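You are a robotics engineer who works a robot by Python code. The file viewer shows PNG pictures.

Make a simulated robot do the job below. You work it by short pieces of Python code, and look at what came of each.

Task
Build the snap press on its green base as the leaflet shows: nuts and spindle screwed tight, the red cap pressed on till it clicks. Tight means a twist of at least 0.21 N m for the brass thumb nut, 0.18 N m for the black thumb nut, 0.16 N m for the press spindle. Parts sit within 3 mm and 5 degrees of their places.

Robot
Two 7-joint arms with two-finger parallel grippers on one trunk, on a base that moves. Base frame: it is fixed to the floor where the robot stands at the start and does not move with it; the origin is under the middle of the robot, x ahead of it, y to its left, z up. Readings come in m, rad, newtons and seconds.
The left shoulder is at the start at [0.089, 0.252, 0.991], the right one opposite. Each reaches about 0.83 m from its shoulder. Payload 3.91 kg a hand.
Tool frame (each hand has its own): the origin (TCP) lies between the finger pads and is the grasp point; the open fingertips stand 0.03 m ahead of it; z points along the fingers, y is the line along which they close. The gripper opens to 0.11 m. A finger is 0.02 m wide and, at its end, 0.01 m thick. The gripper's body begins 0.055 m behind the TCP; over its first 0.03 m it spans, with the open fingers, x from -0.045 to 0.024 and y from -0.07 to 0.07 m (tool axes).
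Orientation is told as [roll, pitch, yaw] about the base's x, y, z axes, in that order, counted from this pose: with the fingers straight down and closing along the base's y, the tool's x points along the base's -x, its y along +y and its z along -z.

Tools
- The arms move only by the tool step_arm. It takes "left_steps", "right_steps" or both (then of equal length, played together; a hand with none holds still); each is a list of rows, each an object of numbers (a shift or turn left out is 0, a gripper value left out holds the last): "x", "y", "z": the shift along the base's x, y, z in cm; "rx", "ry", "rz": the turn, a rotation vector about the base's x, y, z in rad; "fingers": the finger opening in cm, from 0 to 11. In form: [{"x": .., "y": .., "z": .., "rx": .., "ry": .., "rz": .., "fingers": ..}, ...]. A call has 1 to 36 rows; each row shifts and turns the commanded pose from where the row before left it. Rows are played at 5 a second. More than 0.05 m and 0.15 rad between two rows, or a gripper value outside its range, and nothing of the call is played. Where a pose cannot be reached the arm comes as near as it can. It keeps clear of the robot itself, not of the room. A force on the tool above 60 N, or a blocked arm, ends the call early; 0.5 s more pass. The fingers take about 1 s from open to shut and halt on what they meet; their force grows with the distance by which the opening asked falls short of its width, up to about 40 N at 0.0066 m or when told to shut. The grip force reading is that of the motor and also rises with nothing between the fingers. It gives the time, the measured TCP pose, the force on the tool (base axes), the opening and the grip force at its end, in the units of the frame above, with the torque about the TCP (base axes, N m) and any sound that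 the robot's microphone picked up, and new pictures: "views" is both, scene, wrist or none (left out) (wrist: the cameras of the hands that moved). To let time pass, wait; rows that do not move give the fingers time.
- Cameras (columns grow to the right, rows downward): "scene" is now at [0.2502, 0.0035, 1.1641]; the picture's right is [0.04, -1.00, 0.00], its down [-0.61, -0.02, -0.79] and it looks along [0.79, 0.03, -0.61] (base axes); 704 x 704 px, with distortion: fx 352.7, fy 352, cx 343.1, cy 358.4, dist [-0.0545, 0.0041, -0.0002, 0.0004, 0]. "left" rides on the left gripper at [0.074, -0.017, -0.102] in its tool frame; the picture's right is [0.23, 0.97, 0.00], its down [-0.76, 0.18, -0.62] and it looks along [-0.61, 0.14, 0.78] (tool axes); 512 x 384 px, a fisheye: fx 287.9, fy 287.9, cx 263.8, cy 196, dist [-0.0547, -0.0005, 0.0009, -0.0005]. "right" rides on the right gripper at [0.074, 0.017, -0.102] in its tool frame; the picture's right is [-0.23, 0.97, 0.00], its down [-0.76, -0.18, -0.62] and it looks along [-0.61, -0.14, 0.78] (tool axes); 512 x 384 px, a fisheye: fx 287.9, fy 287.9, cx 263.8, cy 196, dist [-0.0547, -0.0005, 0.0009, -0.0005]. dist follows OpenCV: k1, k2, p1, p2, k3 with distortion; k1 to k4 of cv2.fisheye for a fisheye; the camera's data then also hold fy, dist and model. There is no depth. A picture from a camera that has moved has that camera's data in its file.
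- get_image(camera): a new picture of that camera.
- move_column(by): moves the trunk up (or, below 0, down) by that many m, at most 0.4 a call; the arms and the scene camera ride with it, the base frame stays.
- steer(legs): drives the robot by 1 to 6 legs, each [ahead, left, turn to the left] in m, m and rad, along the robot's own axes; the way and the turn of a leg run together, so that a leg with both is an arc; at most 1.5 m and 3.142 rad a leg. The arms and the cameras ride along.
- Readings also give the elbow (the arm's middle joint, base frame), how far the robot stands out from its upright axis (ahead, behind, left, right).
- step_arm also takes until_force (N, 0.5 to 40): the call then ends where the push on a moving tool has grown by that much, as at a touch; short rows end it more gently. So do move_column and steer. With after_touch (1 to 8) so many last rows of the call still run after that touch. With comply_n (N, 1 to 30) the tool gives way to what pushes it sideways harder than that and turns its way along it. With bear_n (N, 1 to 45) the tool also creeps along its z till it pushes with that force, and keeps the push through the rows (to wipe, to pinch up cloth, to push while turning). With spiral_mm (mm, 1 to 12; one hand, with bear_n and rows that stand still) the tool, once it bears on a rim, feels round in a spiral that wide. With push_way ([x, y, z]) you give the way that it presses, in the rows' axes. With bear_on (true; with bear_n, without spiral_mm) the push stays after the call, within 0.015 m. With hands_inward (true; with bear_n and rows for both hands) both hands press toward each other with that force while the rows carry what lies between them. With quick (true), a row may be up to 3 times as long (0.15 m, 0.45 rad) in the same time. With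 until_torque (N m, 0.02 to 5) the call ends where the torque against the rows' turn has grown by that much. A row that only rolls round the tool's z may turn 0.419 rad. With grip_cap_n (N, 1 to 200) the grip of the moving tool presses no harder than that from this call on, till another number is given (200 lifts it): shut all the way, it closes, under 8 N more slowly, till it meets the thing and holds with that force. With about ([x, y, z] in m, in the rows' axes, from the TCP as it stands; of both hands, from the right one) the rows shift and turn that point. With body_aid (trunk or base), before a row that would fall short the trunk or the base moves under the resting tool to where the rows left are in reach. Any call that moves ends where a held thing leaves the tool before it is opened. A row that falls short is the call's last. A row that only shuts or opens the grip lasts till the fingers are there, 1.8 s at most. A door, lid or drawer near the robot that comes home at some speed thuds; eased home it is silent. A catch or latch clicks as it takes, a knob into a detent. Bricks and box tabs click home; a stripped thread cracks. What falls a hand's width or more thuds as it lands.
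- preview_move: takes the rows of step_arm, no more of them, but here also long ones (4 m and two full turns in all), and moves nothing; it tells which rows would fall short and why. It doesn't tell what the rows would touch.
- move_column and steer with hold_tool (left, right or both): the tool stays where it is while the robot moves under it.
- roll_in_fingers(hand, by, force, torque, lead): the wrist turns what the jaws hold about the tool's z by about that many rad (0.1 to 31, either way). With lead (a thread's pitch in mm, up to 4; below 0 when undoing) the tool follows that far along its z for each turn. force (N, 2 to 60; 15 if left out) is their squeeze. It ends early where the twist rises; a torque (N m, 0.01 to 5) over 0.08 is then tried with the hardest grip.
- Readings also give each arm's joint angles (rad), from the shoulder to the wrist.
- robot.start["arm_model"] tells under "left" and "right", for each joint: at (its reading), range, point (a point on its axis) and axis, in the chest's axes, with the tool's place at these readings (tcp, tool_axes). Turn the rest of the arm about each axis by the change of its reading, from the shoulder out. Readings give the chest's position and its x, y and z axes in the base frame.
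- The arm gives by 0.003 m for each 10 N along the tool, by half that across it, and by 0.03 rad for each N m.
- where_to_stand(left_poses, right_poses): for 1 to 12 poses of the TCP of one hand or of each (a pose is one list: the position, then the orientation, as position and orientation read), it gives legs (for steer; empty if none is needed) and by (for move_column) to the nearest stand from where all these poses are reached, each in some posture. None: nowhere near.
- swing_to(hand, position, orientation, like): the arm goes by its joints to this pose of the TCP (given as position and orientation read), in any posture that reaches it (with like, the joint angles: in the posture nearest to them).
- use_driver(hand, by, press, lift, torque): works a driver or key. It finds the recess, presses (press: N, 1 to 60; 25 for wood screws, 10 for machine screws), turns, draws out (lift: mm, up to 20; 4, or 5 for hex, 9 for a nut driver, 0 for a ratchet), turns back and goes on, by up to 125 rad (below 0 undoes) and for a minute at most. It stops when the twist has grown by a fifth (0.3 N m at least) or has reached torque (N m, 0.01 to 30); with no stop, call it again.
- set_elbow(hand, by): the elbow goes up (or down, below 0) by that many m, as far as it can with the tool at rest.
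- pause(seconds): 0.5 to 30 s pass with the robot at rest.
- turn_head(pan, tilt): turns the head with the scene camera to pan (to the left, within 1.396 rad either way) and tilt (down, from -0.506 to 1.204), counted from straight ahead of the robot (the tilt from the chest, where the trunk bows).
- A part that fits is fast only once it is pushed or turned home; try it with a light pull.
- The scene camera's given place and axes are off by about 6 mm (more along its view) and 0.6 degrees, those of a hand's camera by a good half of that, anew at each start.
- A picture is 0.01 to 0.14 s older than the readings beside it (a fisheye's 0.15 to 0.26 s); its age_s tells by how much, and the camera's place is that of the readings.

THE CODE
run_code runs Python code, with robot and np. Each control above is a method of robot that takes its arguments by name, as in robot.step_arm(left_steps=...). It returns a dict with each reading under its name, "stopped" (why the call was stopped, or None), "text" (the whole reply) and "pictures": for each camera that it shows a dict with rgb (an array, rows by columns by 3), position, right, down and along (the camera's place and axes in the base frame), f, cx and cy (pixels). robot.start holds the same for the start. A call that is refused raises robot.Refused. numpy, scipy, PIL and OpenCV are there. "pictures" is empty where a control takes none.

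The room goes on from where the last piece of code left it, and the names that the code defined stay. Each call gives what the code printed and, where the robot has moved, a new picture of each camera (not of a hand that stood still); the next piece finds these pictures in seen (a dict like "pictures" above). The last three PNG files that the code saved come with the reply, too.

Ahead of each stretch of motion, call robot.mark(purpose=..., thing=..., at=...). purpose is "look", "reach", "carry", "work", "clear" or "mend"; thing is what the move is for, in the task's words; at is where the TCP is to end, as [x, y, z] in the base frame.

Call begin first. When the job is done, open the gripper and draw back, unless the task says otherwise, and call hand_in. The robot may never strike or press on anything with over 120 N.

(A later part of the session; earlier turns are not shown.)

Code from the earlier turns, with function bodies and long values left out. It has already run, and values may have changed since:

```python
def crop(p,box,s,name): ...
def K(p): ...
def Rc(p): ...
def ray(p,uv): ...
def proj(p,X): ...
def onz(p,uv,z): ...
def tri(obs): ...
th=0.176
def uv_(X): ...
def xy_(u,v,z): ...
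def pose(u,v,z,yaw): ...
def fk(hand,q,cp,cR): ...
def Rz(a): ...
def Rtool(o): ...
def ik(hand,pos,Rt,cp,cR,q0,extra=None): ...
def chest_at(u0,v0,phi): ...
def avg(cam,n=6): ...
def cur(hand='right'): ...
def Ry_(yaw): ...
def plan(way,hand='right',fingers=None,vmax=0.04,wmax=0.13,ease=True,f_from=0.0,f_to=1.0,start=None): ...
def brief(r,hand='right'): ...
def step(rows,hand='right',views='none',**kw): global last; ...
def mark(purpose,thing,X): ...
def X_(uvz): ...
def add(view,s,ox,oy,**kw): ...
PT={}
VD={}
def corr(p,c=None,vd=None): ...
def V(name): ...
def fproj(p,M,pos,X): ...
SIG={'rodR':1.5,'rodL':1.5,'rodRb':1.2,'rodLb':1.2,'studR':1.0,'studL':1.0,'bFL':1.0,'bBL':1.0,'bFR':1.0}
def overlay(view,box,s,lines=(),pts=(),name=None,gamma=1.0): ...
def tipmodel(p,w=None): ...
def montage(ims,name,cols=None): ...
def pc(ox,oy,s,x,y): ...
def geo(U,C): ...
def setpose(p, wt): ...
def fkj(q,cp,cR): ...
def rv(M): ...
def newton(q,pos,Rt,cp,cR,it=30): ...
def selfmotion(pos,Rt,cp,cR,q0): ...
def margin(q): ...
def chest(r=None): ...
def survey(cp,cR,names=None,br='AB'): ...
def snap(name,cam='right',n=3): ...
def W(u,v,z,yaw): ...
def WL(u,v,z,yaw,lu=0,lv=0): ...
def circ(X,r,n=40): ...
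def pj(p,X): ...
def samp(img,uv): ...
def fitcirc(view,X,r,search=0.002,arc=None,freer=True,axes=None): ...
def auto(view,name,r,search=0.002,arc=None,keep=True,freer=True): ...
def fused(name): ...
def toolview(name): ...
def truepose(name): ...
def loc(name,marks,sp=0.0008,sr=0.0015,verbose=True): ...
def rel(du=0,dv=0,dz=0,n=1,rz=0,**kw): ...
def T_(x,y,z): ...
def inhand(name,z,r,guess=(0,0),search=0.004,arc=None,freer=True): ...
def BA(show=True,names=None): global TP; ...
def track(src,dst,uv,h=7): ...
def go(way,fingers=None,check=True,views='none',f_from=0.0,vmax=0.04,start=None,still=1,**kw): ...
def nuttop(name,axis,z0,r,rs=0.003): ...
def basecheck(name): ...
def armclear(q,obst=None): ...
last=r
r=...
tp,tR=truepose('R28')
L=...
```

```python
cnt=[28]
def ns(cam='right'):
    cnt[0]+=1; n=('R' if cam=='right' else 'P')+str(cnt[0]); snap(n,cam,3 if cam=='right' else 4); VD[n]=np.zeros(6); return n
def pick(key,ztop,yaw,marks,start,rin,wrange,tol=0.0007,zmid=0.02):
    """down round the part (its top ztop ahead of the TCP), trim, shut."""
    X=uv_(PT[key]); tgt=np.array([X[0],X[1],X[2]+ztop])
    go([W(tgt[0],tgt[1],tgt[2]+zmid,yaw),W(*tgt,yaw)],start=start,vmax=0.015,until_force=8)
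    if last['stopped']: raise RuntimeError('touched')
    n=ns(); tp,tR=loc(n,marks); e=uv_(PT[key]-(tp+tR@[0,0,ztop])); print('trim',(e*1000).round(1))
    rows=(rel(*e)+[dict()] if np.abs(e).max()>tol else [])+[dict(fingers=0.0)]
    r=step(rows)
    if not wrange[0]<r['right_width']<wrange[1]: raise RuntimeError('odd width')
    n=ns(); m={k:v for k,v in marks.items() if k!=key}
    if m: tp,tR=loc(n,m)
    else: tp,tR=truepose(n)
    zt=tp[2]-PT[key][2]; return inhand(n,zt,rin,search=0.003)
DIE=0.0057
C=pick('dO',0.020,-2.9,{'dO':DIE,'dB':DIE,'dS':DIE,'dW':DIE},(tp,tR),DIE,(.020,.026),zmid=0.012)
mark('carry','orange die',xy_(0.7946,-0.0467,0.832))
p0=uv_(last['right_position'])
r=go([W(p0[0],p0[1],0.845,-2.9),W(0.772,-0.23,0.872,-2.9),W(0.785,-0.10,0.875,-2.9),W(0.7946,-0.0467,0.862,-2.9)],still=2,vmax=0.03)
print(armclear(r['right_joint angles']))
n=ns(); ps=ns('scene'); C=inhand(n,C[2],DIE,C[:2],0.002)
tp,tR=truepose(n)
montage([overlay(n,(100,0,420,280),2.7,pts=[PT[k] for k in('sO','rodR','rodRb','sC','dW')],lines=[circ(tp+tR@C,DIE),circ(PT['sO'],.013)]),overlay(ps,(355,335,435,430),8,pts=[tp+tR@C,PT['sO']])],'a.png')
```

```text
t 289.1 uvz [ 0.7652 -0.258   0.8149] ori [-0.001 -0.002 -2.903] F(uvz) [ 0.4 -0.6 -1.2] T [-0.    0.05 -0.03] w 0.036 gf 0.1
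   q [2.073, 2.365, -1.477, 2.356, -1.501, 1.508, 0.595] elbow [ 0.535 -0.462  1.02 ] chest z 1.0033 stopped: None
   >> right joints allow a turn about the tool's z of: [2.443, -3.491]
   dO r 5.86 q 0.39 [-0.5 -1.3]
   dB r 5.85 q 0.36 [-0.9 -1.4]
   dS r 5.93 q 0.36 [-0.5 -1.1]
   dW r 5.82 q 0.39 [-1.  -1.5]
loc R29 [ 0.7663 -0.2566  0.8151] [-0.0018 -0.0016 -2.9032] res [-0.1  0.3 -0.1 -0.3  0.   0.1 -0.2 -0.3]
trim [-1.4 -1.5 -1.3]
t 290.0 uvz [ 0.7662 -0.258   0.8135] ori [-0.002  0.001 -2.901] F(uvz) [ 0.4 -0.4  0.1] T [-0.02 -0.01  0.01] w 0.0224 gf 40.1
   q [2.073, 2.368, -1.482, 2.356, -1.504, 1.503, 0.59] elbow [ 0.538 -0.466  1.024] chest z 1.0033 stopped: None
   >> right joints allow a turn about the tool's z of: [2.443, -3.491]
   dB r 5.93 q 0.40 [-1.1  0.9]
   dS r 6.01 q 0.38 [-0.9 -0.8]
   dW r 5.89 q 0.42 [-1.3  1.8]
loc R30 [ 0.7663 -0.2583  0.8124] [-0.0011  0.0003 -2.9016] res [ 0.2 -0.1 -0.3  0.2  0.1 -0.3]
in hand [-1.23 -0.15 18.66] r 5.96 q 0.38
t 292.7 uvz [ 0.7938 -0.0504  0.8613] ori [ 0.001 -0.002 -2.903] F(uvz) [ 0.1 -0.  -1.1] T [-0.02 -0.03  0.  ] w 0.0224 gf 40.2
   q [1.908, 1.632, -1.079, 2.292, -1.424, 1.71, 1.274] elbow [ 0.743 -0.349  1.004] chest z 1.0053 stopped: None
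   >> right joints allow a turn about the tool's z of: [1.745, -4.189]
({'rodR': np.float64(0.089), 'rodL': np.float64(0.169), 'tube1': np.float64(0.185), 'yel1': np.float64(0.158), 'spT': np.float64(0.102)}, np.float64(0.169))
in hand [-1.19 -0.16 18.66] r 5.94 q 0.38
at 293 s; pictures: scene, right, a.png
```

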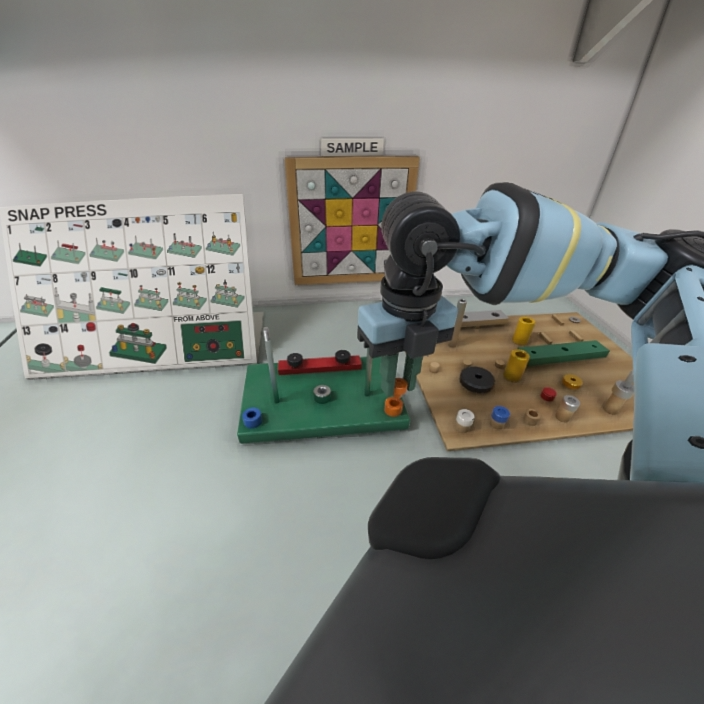

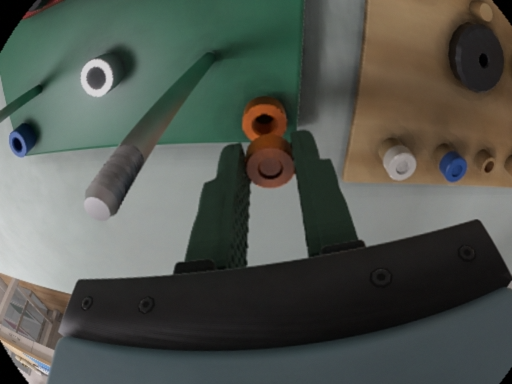

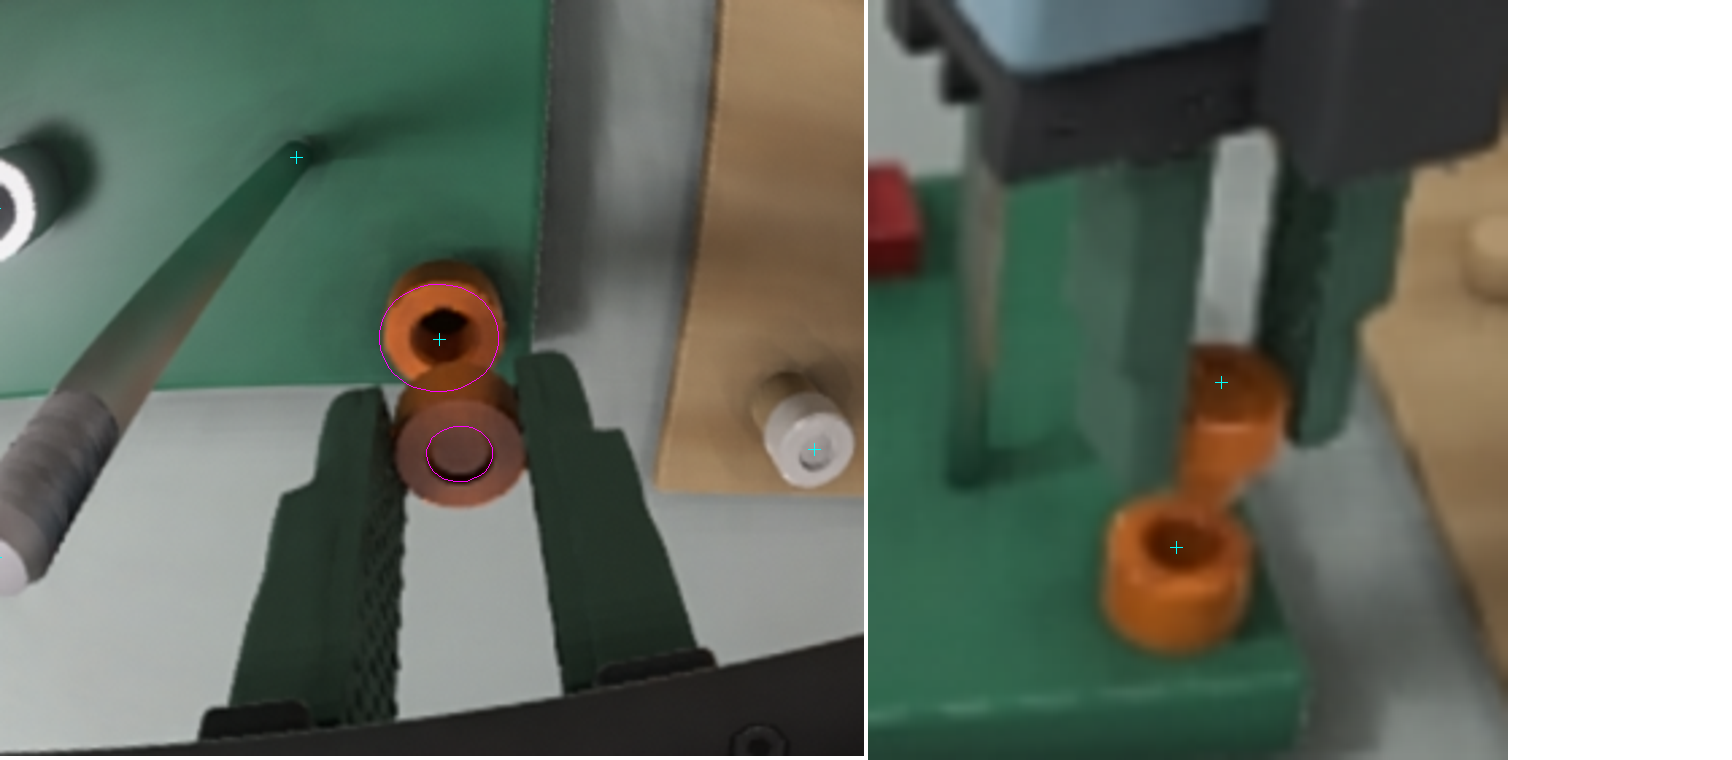

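```python
auto(n,'sO',0.0065);auto(n,'sC',0.013);auto(n,'dW',DIE);auto(n,'dB',DIE);auto(n,'rodR',0.0028,search=0.003);auto(n,'wheel',0.0055)
SIG[('rodR',n)]=0.7
d=BA(show=['sO','sC','sB','rodR','rodL'])
tp,tR=truepose(n); tip=tp+tR@(C+[0,0,.024]); print(uv_(tp),'stem tip',uv_(tip),'err',(uv_(PT['sO']-tip)*1000).round(1))
montage([overlay(n,(70,170,140,240),9,lines=[circ(PT['rodR'],.0028),circ(PT['rodR']-[0,0,.0012],.004)]),overlay(n,(230,90,300,160),9,lines=[circ(PT['sO'],.0065),circ(PT['sO'],.013)])],'a.png')
```

```text
R31 sO [ 0.7954 -0.0473  0.8   ] r 6.45 mm q 0.47 shift [ 0.9 -0.6]
R31 sC [0.8334 0.0561 0.7996] r 12.76 mm q 0.50 shift [-0.2  1.3]
R31 dW [ 0.764  -0.1489  0.7937] r 5.62 mm q 0.27 shift [-1.3 -0.8]
R31 dB [ 0.7644 -0.2051  0.7936] r 5.97 mm q 0.28 shift [-0.7 -2. ]
R31 rodR [ 0.8327 -0.0143  0.9186] r 3.04 mm q 0.28 shift [-0.7  0.7]
R31 wheel [ 0.8593 -0.2111  0.7818] r 5.09 mm q 0.50 shift [ 0.3 -0.8]
scene [ 3.4 -1.5 -2.8 -1.6  9.2  0.8] +- [0.7 0.8 0.8 1.3 1.2 1.1]
right [-3.2 -1.6  9.6  1.7  6.8 -1.7] +- [0.2 0.5 0.7 1.2 1.1 1. ]
rms {'P1': 0.3, 'P3': 0.49, 'P4': 0.4, 'P6': 0.46, 'R10': 0.15, 'R11': 0.15, 'R12': 0.37, 'R15': 0.44, 'R2': 0.44, 'R21': 0.2, 'R22': 0.51, 'R28': 0.45, 'R3': 0.61, 'R31': 0.36, 'R5': 0.49, 'R6': 0.35, 'R7': 0.3, 'R8': 0.26, 'R9': 0.49, 'S0s': 0.31}
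TP [  9.5039  29.5099   0.6802  23.0713  25.1452  45.9132 -64.0888]
sO      [ 0.7951 -0.0471  0.7996] sd [0.4 0.4 0.9] maxres 1.2 R15
sB      [0.7957 0.1578 0.7996] sd [0.5 0.4 0.9] maxres 1.1 R12
sC      [0.8336 0.0549 0.7997] sd [0.4 0.4 0.9] maxres 0.5 P3
rodR    [ 0.8335 -0.0151  0.9185] sd [0.5 0.4 0.9] maxres 1.7 R2
rodL    [0.8335 0.1248 0.9186] sd [0.5 0.5 0.9] maxres 0.9 P3
[ 0.7932 -0.0501  0.86  ] stem tip [ 0.7919 -0.0503  0.8174] err [  3.2   3.1 -17.7]
at 293 s; pictures: a.png
```

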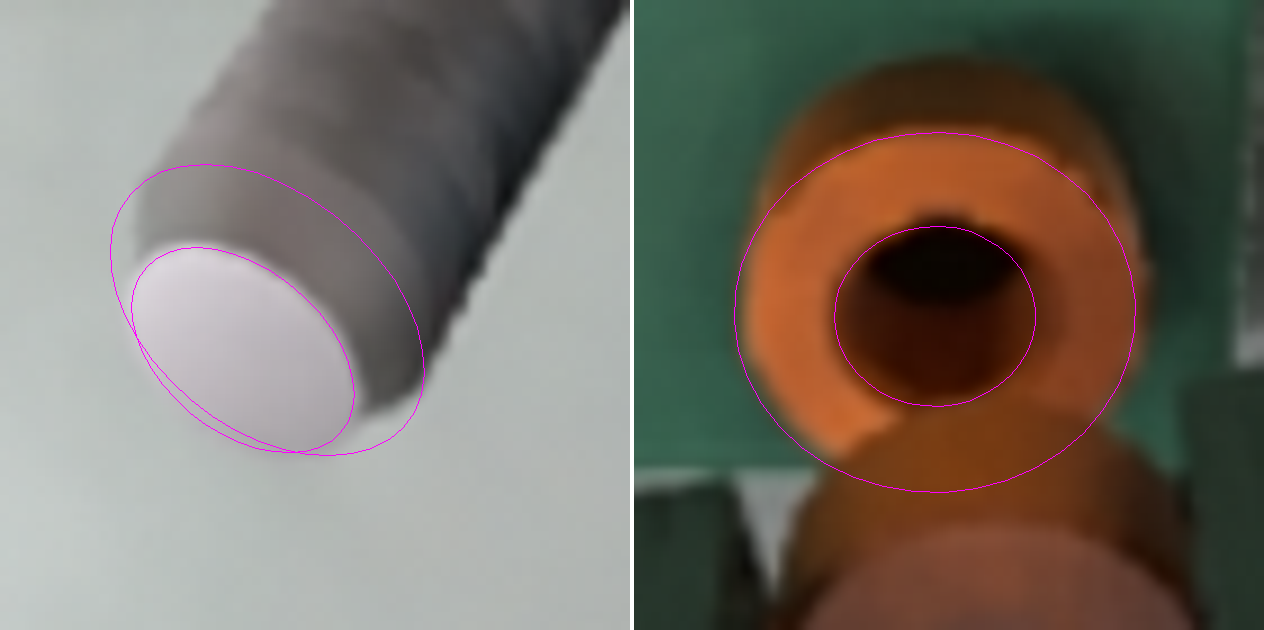

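```python
def F_(): return Rz(-th)@np.array(last['right_force'])
def hover(X,tip,yaw,start,gap=0.004,vmax=0.012):
    Rt=Ry_(yaw); return go([(np.array(X)+[0,0,gap]-Rt@tip,Rt)],start=start,vmax=vmax)
def insert(e,depth,force=6,stepz=0.002,tries=3,slack=0.002):
    """trim by e, then go down by depth (+2 mm); gives way sideways at an early touch."""
    z0=last['right_position'][2]; zend=z0-depth
    lat=np.array(e[:2])
    for i in range(tries):
        left=last['right_position'][2]-zend+0.003; k=min(34,max(2,int(np.ceil(left/stepz))))
        r=step(rel(lat[0],lat[1],-0.0005 if i==0 else 0)+rel(dz=-left,n=k),until_force=force)
        gap=r['right_position'][2]-zend; print('   above the seat by %.1f mm'%(gap*1000))
        if gap<slack: return True
        f=F_()[:2]
        if np.linalg.norm(f)<1.5: return False
        lat=f/np.linalg.norm(f)*min(0.001,max(0.0005,np.linalg.norm(f)*0.0002))
    return False
TIP=C+[0,0,.024]
hover(PT['sO'],TIP,-2.9,(tp,tR),gap=0.005)
n=ns(); tp,tR=loc(n,{'sC':0.013,'dW':DIE,'rodR':0.003}); e=uv_(PT['sO']-(tp+tR@TIP)); print('err',(e*1000).round(1))
ok=insert(e,-e[2]+0.012)
```

```text
t 293.8 uvz [ 0.7975 -0.0447  0.8499] ori [ 0.001 -0.001 -2.895] F(uvz) [-0.6 -0.5 -0.5] T [-0.   -0.01  0.  ] w 0.0224 gf 40.2
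   q [1.883, 1.62, -1.096, 2.281, -1.456, 1.681, 1.264] elbow [ 0.75  -0.351  1.004] chest z 1.0053 stopped: None
   >> right joints allow a turn about the tool's z of: [1.745, -4.189]
   sC r 12.74 q 0.50 [-0.8  1.4]
   dW r 5.86 q 0.26 [ 0.6 -1.2]
   rodR r 3.08 q 0.34 [-0.9  1.5]
loc R33 [ 0.7971 -0.0454  0.8483] [ 0.0013 -0.0012 -2.8967] res [ 0.2 -1.2 -1.   0.6  0.1  0.2]
err [-0.8 -1.5 -6. ]
t 296.7 uvz [ 0.7946 -0.0475  0.8316] ori [ 0.003 -0.001 -2.895] F(uvz) [-0.6 -0.5  0.3] T [-0.01  0.02  0.  ] w 0.0224 gf 40.4
   q [1.843, 1.634, -1.122, 2.293, -1.492, 1.625, 1.258] elbow [ 0.746 -0.349  1.003] chest z 1.0052 stopped: stopped in row 12 (right hand): the force on the tool changed by as much as was asked; the commanded pose now lies on the row's line, as far along as the tool got
   >> right joints allow a turn about the tool's z of: [1.745, -4.189]
   >> stopped in row 12 (right hand): the force on the tool changed by as much as was asked; the commanded pose now lies on the row's line, as far along as the tool got
   above the seat by -0.3 mm
at 297 s; pictures: scene, right
```

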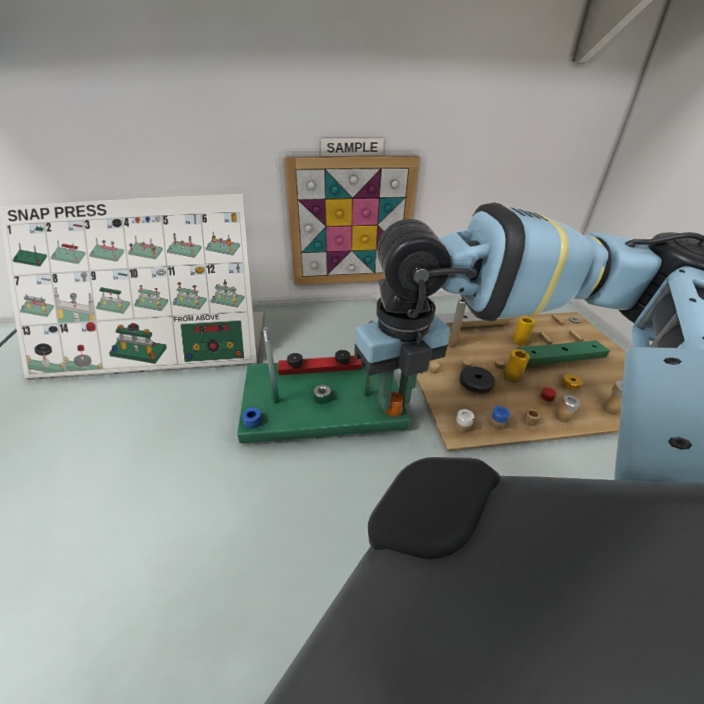

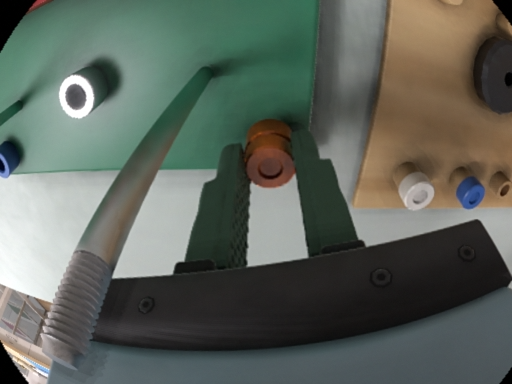

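```python
mark('clear','orange die',xy_(0.794,-0.048,0.86))
r=step([dict(fingers=3.6),dict()])
mark('reach','blue die',xy_(0.7652,-0.203,0.8136))
r=go([W(0.7946,-0.0475,0.858,-2.9),W(0.783,-0.10,0.872,-3.0),W(0.768,-0.185,0.86,-3.35),W(0.7652,-0.203,0.84,-3.45)],still=2,vmax=0.03)
n=ns(); tp,tR=loc(n,{'dB':DIE,'dS':DIE,'dW':DIE})
C=pick('dB',0.020,-3.45,{'dB':DIE,'dS':DIE,'dW':DIE},(tp,tR),DIE,(.020,.026),zmid=0.010)
mark('carry','blue die',xy_(0.7957,0.1578,0.832))
p0=uv_(last['right_position'])
r=go([W(p0[0],p0[1],0.845,-3.45),W(0.77,-0.17,0.878,-3.45),W(0.775,0.0,0.888,-3.45),W(0.788,0.14,0.882,-3.45),W(0.7957,0.1578,0.864,-3.45)],still=2,vmax=0.035)
print(armclear(r['right_joint angles']))
n=ns(); ps=ns('scene'); C=inhand(n,C[2],DIE,C[:2],0.002)
tp,tR=truepose(n)
montage([overlay(n,(100,0,512,280),2.7,pts=[PT[k] for k in('sB','rodL','rodLb','sC')],lines=[circ(tp+tR@C,DIE),circ(PT['sB'],.013)]),overlay(ps,(215,345,295,440),8,pts=[tp+tR@C,PT['sB']])],'a.png')
```

```text
t 297.5 uvz [ 0.7946 -0.0474  0.8316] ori [ 0.003 -0.001 -2.895] F(uvz) [ 0.1 -0.1 -0.1] T [ 0.01  0.06 -0.02] w 0.0364 gf 0.1
   q [1.843, 1.634, -1.122, 2.295, -1.492, 1.625, 1.258] elbow [ 0.746 -0.349  1.003] chest z 1.0053 stopped: None
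   >> right joints allow a turn about the tool's z of: [1.745, -4.189]
t 299.8 uvz [ 0.7659 -0.2028  0.8429] ori [ 0.    -0.002  2.83 ] F(uvz) [ 0.2 -1.   0.3] T [ 0.    0.02 -0.01] w 0.0364 gf 0.0
   q [1.936, 2.232, -1.286, 2.412, -1.407, 1.499, 1.346] elbow [ 0.584 -0.454  1.05 ] chest z 1.0055 stopped: None
   >> right joints allow a turn about the tool's z of: [1.571, -4.363]
   dB r 5.96 q 0.35 [-0.5 -0. ]
   dS r 6.00 q 0.44 [-0.4 -1.5]
   dW r 4.52 q 0.34 [ 0.9 -0.6]
loc R34 [ 0.7655 -0.2023  0.8413] [-0.0015 -0.0025  2.8323] res [ 0.2 -0.9 -0.6 -0.1  0.3  1.2]
t 301.3 uvz [ 0.7644 -0.2023  0.8142] ori [ 0.002 -0.002  2.832] F(uvz) [1.3 0.9 0.8] T [-0.02 -0.04  0.02] w 0.0364 gf 0.1
   q [1.909, 2.225, -1.381, 2.419, -1.484, 1.412, 1.351] elbow [ 0.585 -0.451  1.048] chest z 1.0055 stopped: None
   >> right joints allow a turn about the tool's z of: [1.571, -4.363]
   dB r 5.91 q 0.32 [-0.9  0.5]
   dS r 5.92 q 0.44 [-0.8  0.1]
   dW r 3.05 q 0.39 [0.6 3.1]
loc R35 [ 0.7644 -0.2034  0.8124] [ 0.0017 -0.0016  2.8355] res [-2.1 -0.1  0.5 -0.5  2.5  0.3]
trim [0.8 0.3 1.5]
t 302.2 uvz [ 0.766  -0.2031  0.8154] ori [ 0.002 -0.002  2.832] F(uvz) [ 0.6 -0.6 -0.9] T [ 0.01  0.02 -0.02] w 0.0221 gf 39.7
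   q [1.911, 2.227, -1.374, 2.419, -1.478, 1.417, 1.351] elbow [ 0.586 -0.45   1.049] chest z 1.0055 stopped: None
   >> right joints allow a turn about the tool's z of: [1.571, -4.363]
   dS r 5.96 q 0.43 [-0.2 -1.1]
   dW r 5.86 q 0.39 [0.1 0.1]
loc R36 [ 0.7657 -0.2028  0.8147] [ 0.0006 -0.0022  2.8334] res [-0.2 -0.1  0.2  0.1]
in hand [-0.68 -0.01 20.79] r 5.77 q 0.33
t 305.5 uvz [0.7976 0.1571 0.8659] ori [-0.003  0.007  2.833] F(uvz) [ 0.5  0.3 -0.8] T [-0.01  0.01  0.02] w 0.0217 gf 39.9
   q [2.08, 0.937, -1.237, 1.874, -1.574, 1.82, 2.072] elbow [ 0.826 -0.14   0.979] chest z 1.0072 stopped: None
   >> right joints allow a turn about the tool's z of: [0.873, -5.061]
({'rodR': np.float64(0.045), 'rodL': np.float64(0.064), 'tube1': np.float64(0.112), 'yel1': np.float64(0.142), 'spT': np.float64(0.231)}, np.float64(0.379))
in hand [-1.58  0.01 20.79] r 5.05 q 0.32
at 306 s; pictures: scene, right
```

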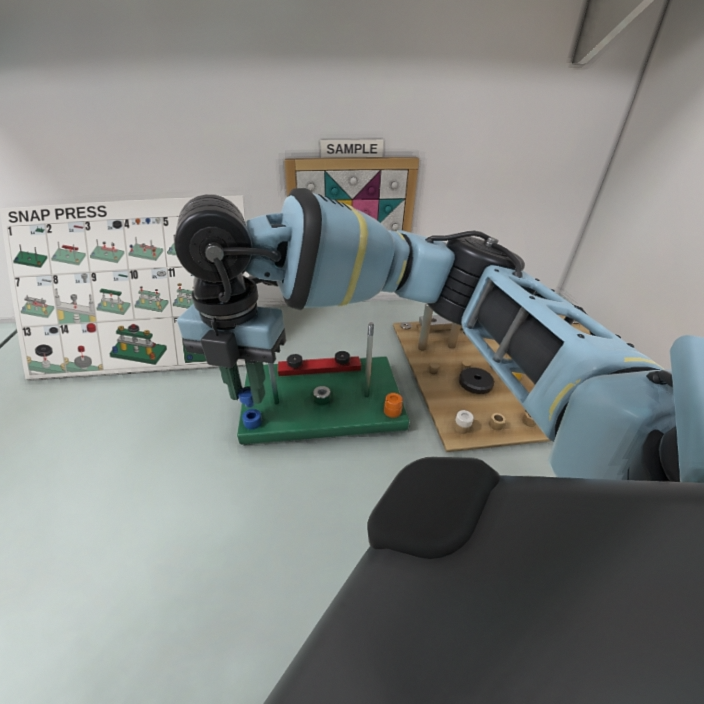

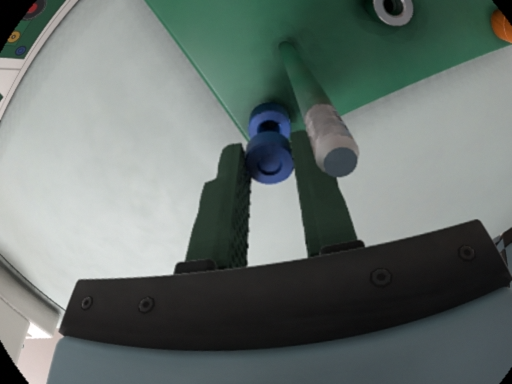

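```python
C=np.array([-0.0007,0,0.0208])
auto(n,'rodL',0.003,search=0.003);auto(n,'sC',0.013);auto(n,'sB',0.013,arc=(th-1.7,th+1.2),freer=False,keep=False)
SIG[('rodL',n)]=0.7
d=BA(show=['sB','rodL','rodR'])
tp,tR=truepose(n); print(uv_(tp))
Cw=tp+tR@C
montage([overlay(n,(235,95,365,195),7,lines=[circ(Cw,DIE),circ(Cw-[0,0,.001],.012),circ(Cw-[0,0,.012],.012),circ(PT['sB'],.013),circ(PT['rodL'],.003)],gamma=0.6),overlay(ps,(220,365,280,435),10,lines=[circ(Cw-[0,0,.024],.006),circ(Cw-[0,0,.012],.012),circ(PT['sB'],.0065)],gamma=0.6)],'a.png')
```

```text
R37 rodL [0.8318 0.1247 0.9186] r 2.99 mm q 0.42 shift [-1.7 -0. ]
R37 sC [0.833  0.0542 0.7997] r 13.52 mm q 0.43 shift [-0.7 -0.6]
R37 sB [0.7939 0.1576 0.7996] r 13.00 mm q 0.36 shift [-1.8 -0.2]
scene [ 3.4 -1.5 -2.9 -1.5  9.1  0.8] +- [0.7 0.8 0.8 1.2 1.2 1.1]
right [-3.3 -1.7  9.6  1.5  7.  -1.8] +- [0.2 0.5 0.7 1.2 1.1 0.9]
rms {'P1': 0.3, 'P3': 0.49, 'P4': 0.4, 'P6': 0.46, 'R10': 0.17, 'R11': 0.15, 'R12': 0.37, 'R15': 0.43, 'R2': 0.45, 'R21': 0.2, 'R22': 0.51, 'R28': 0.45, 'R3': 0.62, 'R31': 0.37, 'R37': 0.14, 'R5': 0.51, 'R6': 0.35, 'R7': 0.3, 'R8': 0.26, 'R9': 0.47, 'S0s': 0.31}
TP [  9.5128  29.5136   0.6936  23.1271  25.142   45.9086 -64.1226]
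sB      [0.7956 0.1578 0.7998] sd [0.4 0.4 0.9] maxres 1.1 R12
rodR    [ 0.8335 -0.0152  0.9187] sd [0.4 0.4 0.9] maxres 1.7 R2
rodL    [0.8331 0.1248 0.9188] sd [0.5 0.4 0.9] maxres 1.0 R5
[0.7978 0.157  0.8646]
at 306 s; pictures: a.png
```

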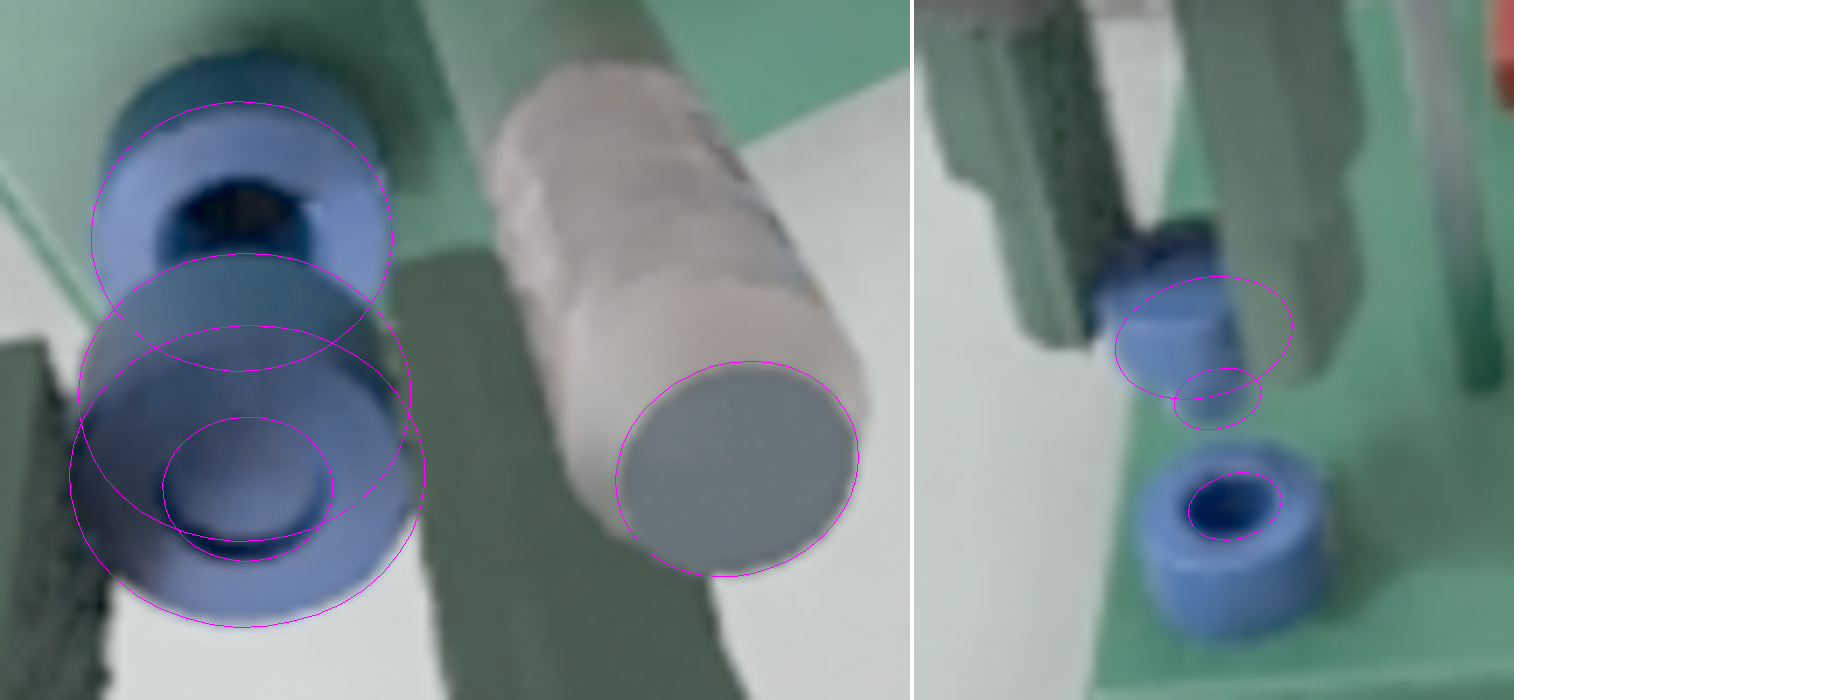

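```python
TIP=C+[0,0,.024]; SB=xy_(0.7951,0.1577,PT['sB'][2])
hover(SB,TIP,-3.45,(tp,tR),gap=0.005)
n=ns(); tp,tR=loc(n,{'sC':0.013,'rodL':0.003}); e=uv_(SB-(tp+tR@TIP)); print('err',(e*1000).round(1))
assert np.abs(e[:2]).max()<0.005
ok=insert(e,-e[2]+0.012); print(armclear(last['right_joint angles']))
```

```text
t 306.3 uvz [0.7946 0.1587 0.8492] ori [ 0.    -0.001  2.833] F(uvz) [-0.4  0.4  0.4] T [-0.01  0.01  0.02] w 0.0217 gf 40.7
   q [2.049, 0.942, -1.244, 1.885, -1.592, 1.791, 2.075] elbow [ 0.825 -0.142  0.97 ] chest z 1.0072 stopped: None
   >> right joints allow a turn about the tool's z of: [0.873, -5.061]
   sC r 13.06 q 0.43 [-1.1  2.1]
   rodL r 2.63 q 0.39 [1.1 0.9]
loc R39 [0.7954 0.1571 0.8508] [0.0003 0.0002 2.8343] res [-0.1 -0.7  0.1  0.1]
err [ 0.4  0.4 -6.2]
t 309.1 uvz [0.7952 0.1587 0.8339] ori [-0.002 -0.001  2.833] F(uvz) [ 0.8 -0.   0.5] T [-0.02 -0.02 -0.02] w 0.0217 gf 39.9
   q [2.019, 0.944, -1.253, 1.888, -1.618, 1.765, 2.072] elbow [ 0.822 -0.144  0.967] chest z 1.0072 stopped: stopped in row 12 (right hand): the force on the tool changed by as much as was asked; the commanded pose now lies on the row's line, as far along as the tool got
   >> right joints allow a turn about the tool's z of: [0.873, -5.061]
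   >> stopped in row 12 (right hand): the force on the tool changed by as much as was asked; the commanded pose now lies on the row's line, as far along as the tool got
   above the seat by 2.9 mm
({'rodR': np.float64(0.027), 'rodL': np.float64(0.041), 'tube1': np.float64(0.105), 'yel1': np.float64(0.13), 'spT': np.float64(0.222)}, np.float64(0.376))
at 309 s; pictures: scene, right
```

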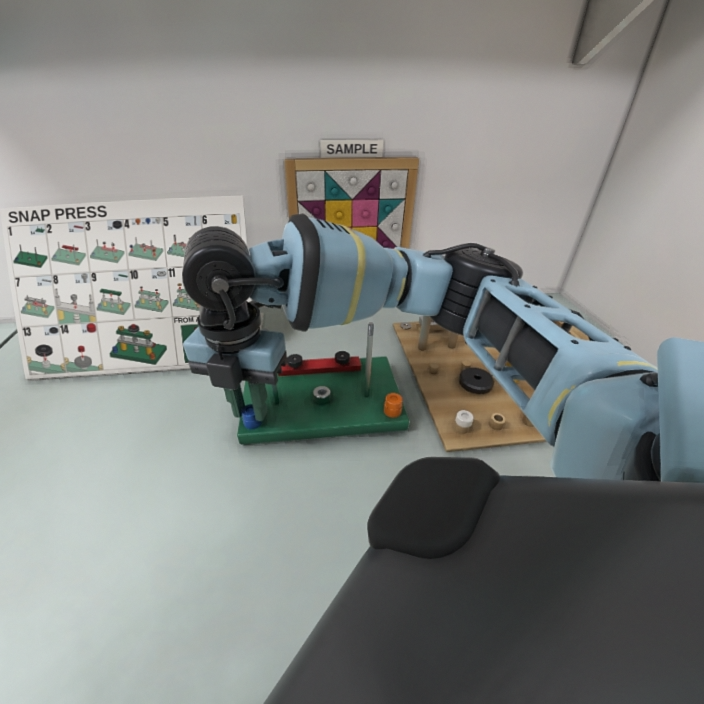

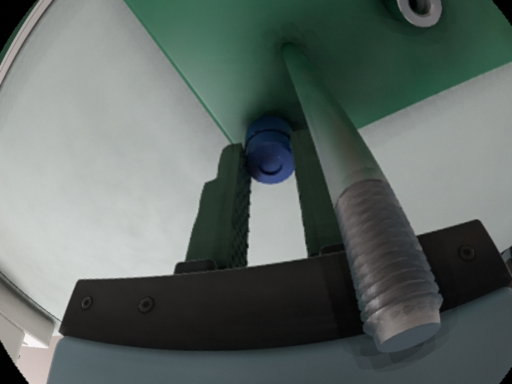

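```python
mark('clear','blue die',xy_(0.795,0.158,0.87))
r=step([dict(fingers=3.6),dict()])
mark('reach','white die',xy_(0.7653,-0.1481,0.8137))
r=go([W(0.7952,0.1587,0.865,-3.45),W(0.782,0.12,0.885,-3.25),W(0.775,-0.02,0.885,-2.6),W(0.768,-0.13,0.865,-2.15),W(0.7653,-0.1481,0.84,-2.1)],still=2,vmax=0.035)
n=ns(); tp,tR=loc(n,{'dW':DIE})
overlay(n,(0,0,512,280),2.7,pts=[PT[k] for k in('dW','dS','wheel','cap','yel1','brassL')],name='a.png')
```

```text
t 309.8 uvz [0.7952 0.1586 0.8339] ori [ 0.    -0.001  2.833] F(uvz) [ 0.6 -0.7 -0.4] T [ 0.    0.02 -0.01] w 0.036 gf 0.1
   q [2.019, 0.944, -1.253, 1.888, -1.618, 1.765, 2.072] elbow [ 0.822 -0.144  0.967] chest z 1.0072 stopped: None
   >> right joints allow a turn about the tool's z of: [0.873, -5.061]
t 313.1 uvz [ 0.7632 -0.1491  0.8395] ori [ 0.    -0.003 -2.104] F(uvz) [ 0.8 -0.3  0.2] T [-0.03 -0.02 -0.04] w 0.036 gf 0.0
   q [2.058, 2.03, -1.337, 2.447, -1.449, 1.595, 0.227] elbow [ 0.644 -0.432  1.02 ] chest z 1.0071 stopped: None
   >> right joints allow a turn about the tool's z of: [2.793, -3.142]
   dW r 5.95 q 0.26 [-0.6 -0.9]
loc R40 [ 0.764  -0.1484  0.8393] [ 0.0002 -0.0032 -2.1032] res [-0.  -0.2]
at 313 s; pictures: scene, right, a.png
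```

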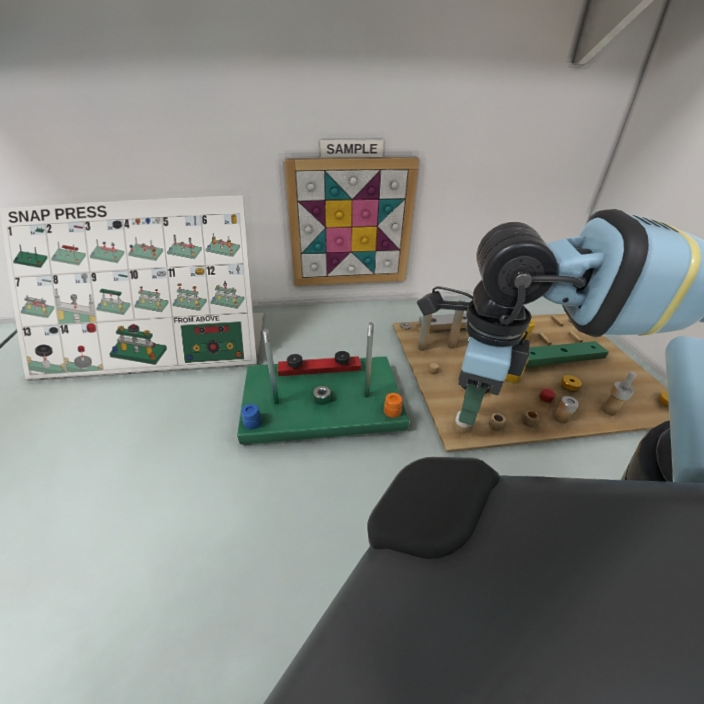

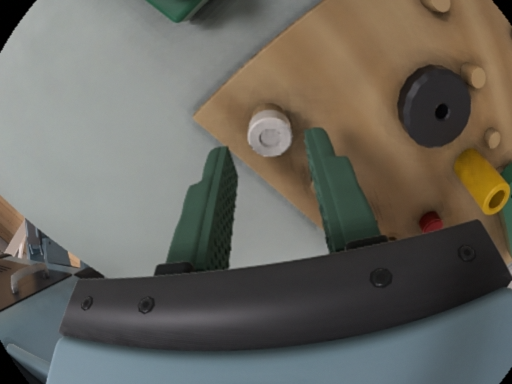

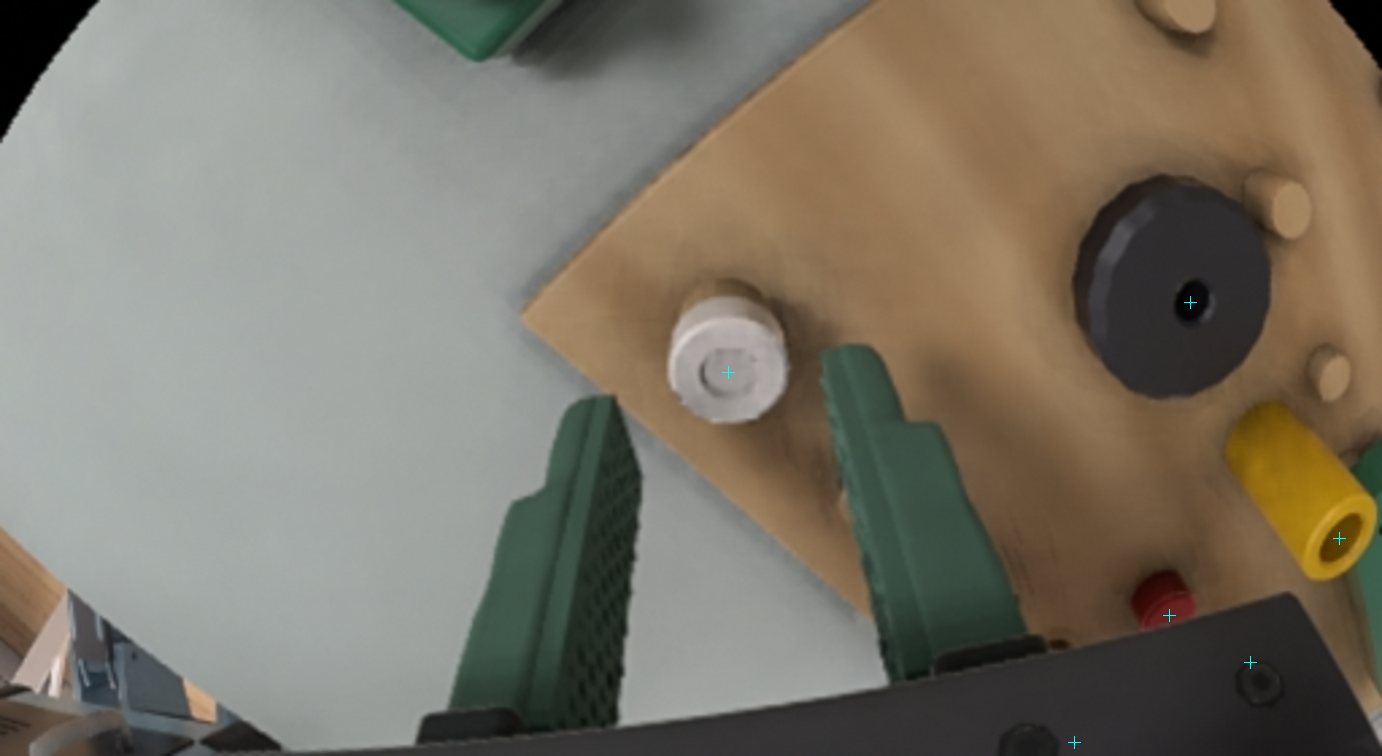

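```python
C=pick('dW',0.020,-2.1,{'dW':DIE,'wheel':0.005},(tp,tR),DIE,(.020,.026),zmid=0.010)
mark('carry','white die',xy_(0.8336,0.0549,0.832))
p0=uv_(last['right_position'])
r=go([W(p0[0],p0[1],0.845,-2.1),W(0.77,-0.115,0.878,-2.1),W(0.78,0.0,0.888,-2.1),W(0.815,0.048,0.882,-2.1),W(0.8336,0.0549,0.864,-2.1)],still=2,vmax=0.03)
print(armclear(r['right_joint angles']))
n=ns(); C2=inhand(n,C[2],0.012,C[:2],0.002,arc=(2.0,4.3),freer=False)
tp,tR=loc(n,{'rodL':0.003})
Cw=tp+tR@C
overlay(n,(0,0,512,280),2.7,pts=[PT[k] for k in('sC','rodL','rodLb','studL','studR','rodRb')],lines=[circ(Cw,DIE),circ(Cw-[0,0,.001],.012),circ(PT['sC'],.013)],name='a.png')
```

```text
t 314.6 uvz [ 0.7644 -0.1484  0.8153] ori [-0.002  0.003 -2.095] F(uvz) [ 0.5  0.1 -0.5] T [ 0.01 -0.02 -0.02] w 0.036 gf 0.0
   q [2.023, 2.033, -1.408, 2.45, -1.517, 1.511, 0.218] elbow [ 0.643 -0.432  1.022] chest z 1.0071 stopped: None
   >> right joints allow a turn about the tool's z of: [2.793, -3.142]
   dW r 5.92 q 0.27 [0.7 0.3]
   wheel r 5.22 q 0.47 [0.2 1.5]
loc R41 [ 0.7642 -0.1484  0.8157] [-0.001   0.0022 -2.0959] res [-0.2 -0.4  0.2  0.6]
trim [ 0.8  0.4 -1.6]
t 315.5 uvz [ 0.7658 -0.1476  0.8131] ori [-0.002  0.003 -2.095] F(uvz) [ 0.1 -0.1  0.3] T [ 0.    0.   -0.01] w 0.0223 gf 39.8
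   q [2.019, 2.026, -1.41, 2.443, -1.518, 1.508, 0.216] elbow [ 0.643 -0.432  1.022] chest z 1.0071 stopped: None
   >> right joints allow a turn about the tool's z of: [2.793, -3.142]
   wheel r 5.24 q 0.48 [-0.5  0.6]
loc R42 [ 0.7662 -0.1478  0.8135] [-0.0018  0.0022 -2.0947] res [0.1 0. ]
in hand [-1.58 -0.57 19.46] r 5.68 q 0.27
t 318.4 uvz [0.8332 0.0567 0.8615] ori [ 0.001  0.001 -2.103] F(uvz) [-0.2  0.1  0.7] T [-0.01  0.01  0.  ] w 0.0223 gf 40.1
   q [2.012, 1.25, -1.182, 2.0, -1.538, 1.791, 0.543] elbow [ 0.808 -0.242  0.985] chest z 1.0099 stopped: None
   >> right joints allow a turn about the tool's z of: [2.443, -3.491]
({'rodR': np.float64(0.053), 'rodL': np.float64(0.096), 'tube1': np.float64(0.146), 'yel1': np.float64(0.106), 'spT': np.float64(0.148)}, np.float64(0.277))
in hand [-1.18 -0.48 19.46] r 12.00 q 0.28
   rodL r 2.90 q 0.31 [ 1.1 -0.5]
loc R43 [0.8333 0.0568 0.8621] [ 0.0011  0.0009 -2.1026] res [-0.1  0. ]
at 318 s; pictures: scene, right, a.png
```

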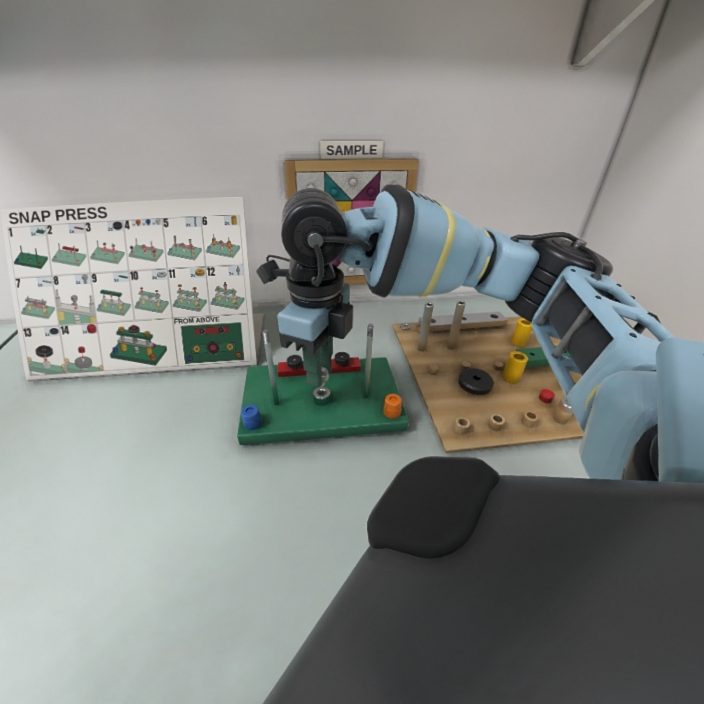

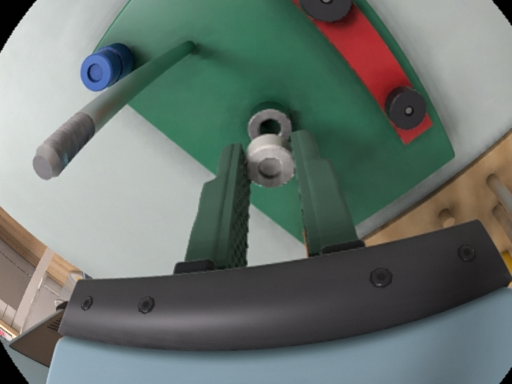

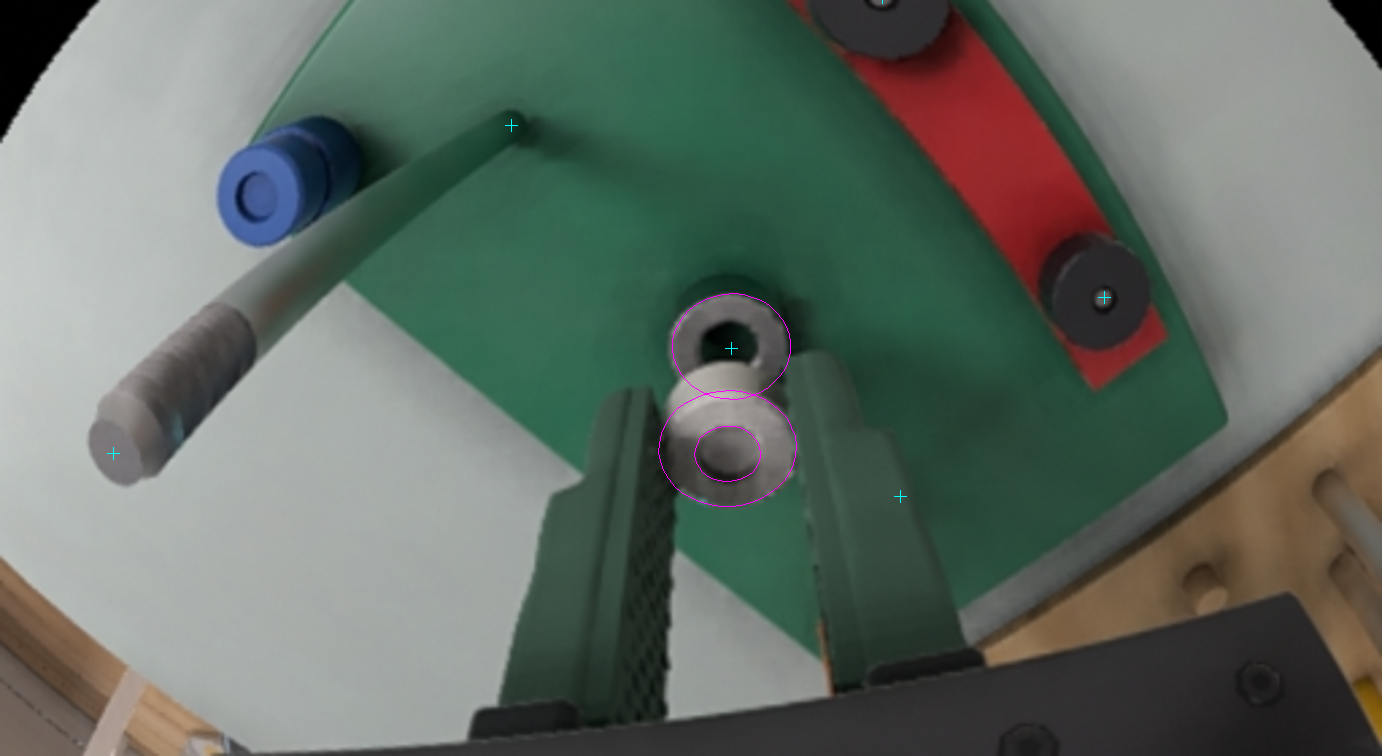

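```python
C=np.array([-0.0013,-0.0004,0.0195]);TIP=C+[0,0,.024]
hover(PT['sC'],TIP,-2.1,(tp,tR),gap=0.005)
n=ns(); tp,tR=loc(n,{'rodL':0.003,'studR':0.002}); e=uv_(PT['sC']-(tp+tR@TIP)); print('err',(e*1000).round(1))
assert np.abs(e[:2]).max()<0.005
ok=insert(e,-e[2]+0.012,slack=0.003); print(armclear(last['right_joint angles']))
```

```text
t 319.3 uvz [0.835  0.0547 0.8508] ori [ 0.001  0.001 -2.103] F(uvz) [0.1 0.2 1.2] T [-0.02 -0.04  0.02] w 0.0223 gf 39.7
   q [2.042, 1.264, -1.211, 2.004, -1.532, 1.775, 0.536] elbow [ 0.806 -0.245  0.976] chest z 1.0005 stopped: None
   >> right joints allow a turn about the tool's z of: [2.443, -3.491]
   rodL r 2.86 q 0.22 [ 1.  -0.2]
   studR r 2.09 q 0.55 [0.2 0.4]
loc R44 [0.8354 0.0545 0.851 ] [ 0.0013  0.0018 -2.1026] res [-0.   0.  -0.   0.1]
err [-0.9  1.2 -7.7]
t 322.4 uvz [0.8338 0.0555 0.8326] ori [ 0.001  0.001 -2.103] F(uvz) [-0.7 -0.1 -0.3] T [-0.01 -0.02 -0.03] w 0.0223 gf 40.3
   q [2.002, 1.265, -1.223, 2.012, -1.564, 1.735, 0.538] elbow [ 0.805 -0.247  0.97 ] chest z 1.0005 stopped: stopped in row 13 (right hand): the force on the tool changed by as much as was asked; the commanded pose now lies on the row's line, as far along as the tool got
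   >> right joints allow a turn about the tool's z of: [2.443, -3.491]
   >> stopped in row 13 (right hand): the force on the tool changed by as much as was asked; the commanded pose now lies on the row's line, as far along as the tool got
   above the seat by 1.5 mm
({'rodR': np.float64(0.03), 'rodL': np.float64(0.071), 'tube1': np.float64(0.134), 'yel1': np.float64(0.094), 'spT': np.float64(0.137)}, np.float64(0.273))
at 322 s; pictures: scene, right
```

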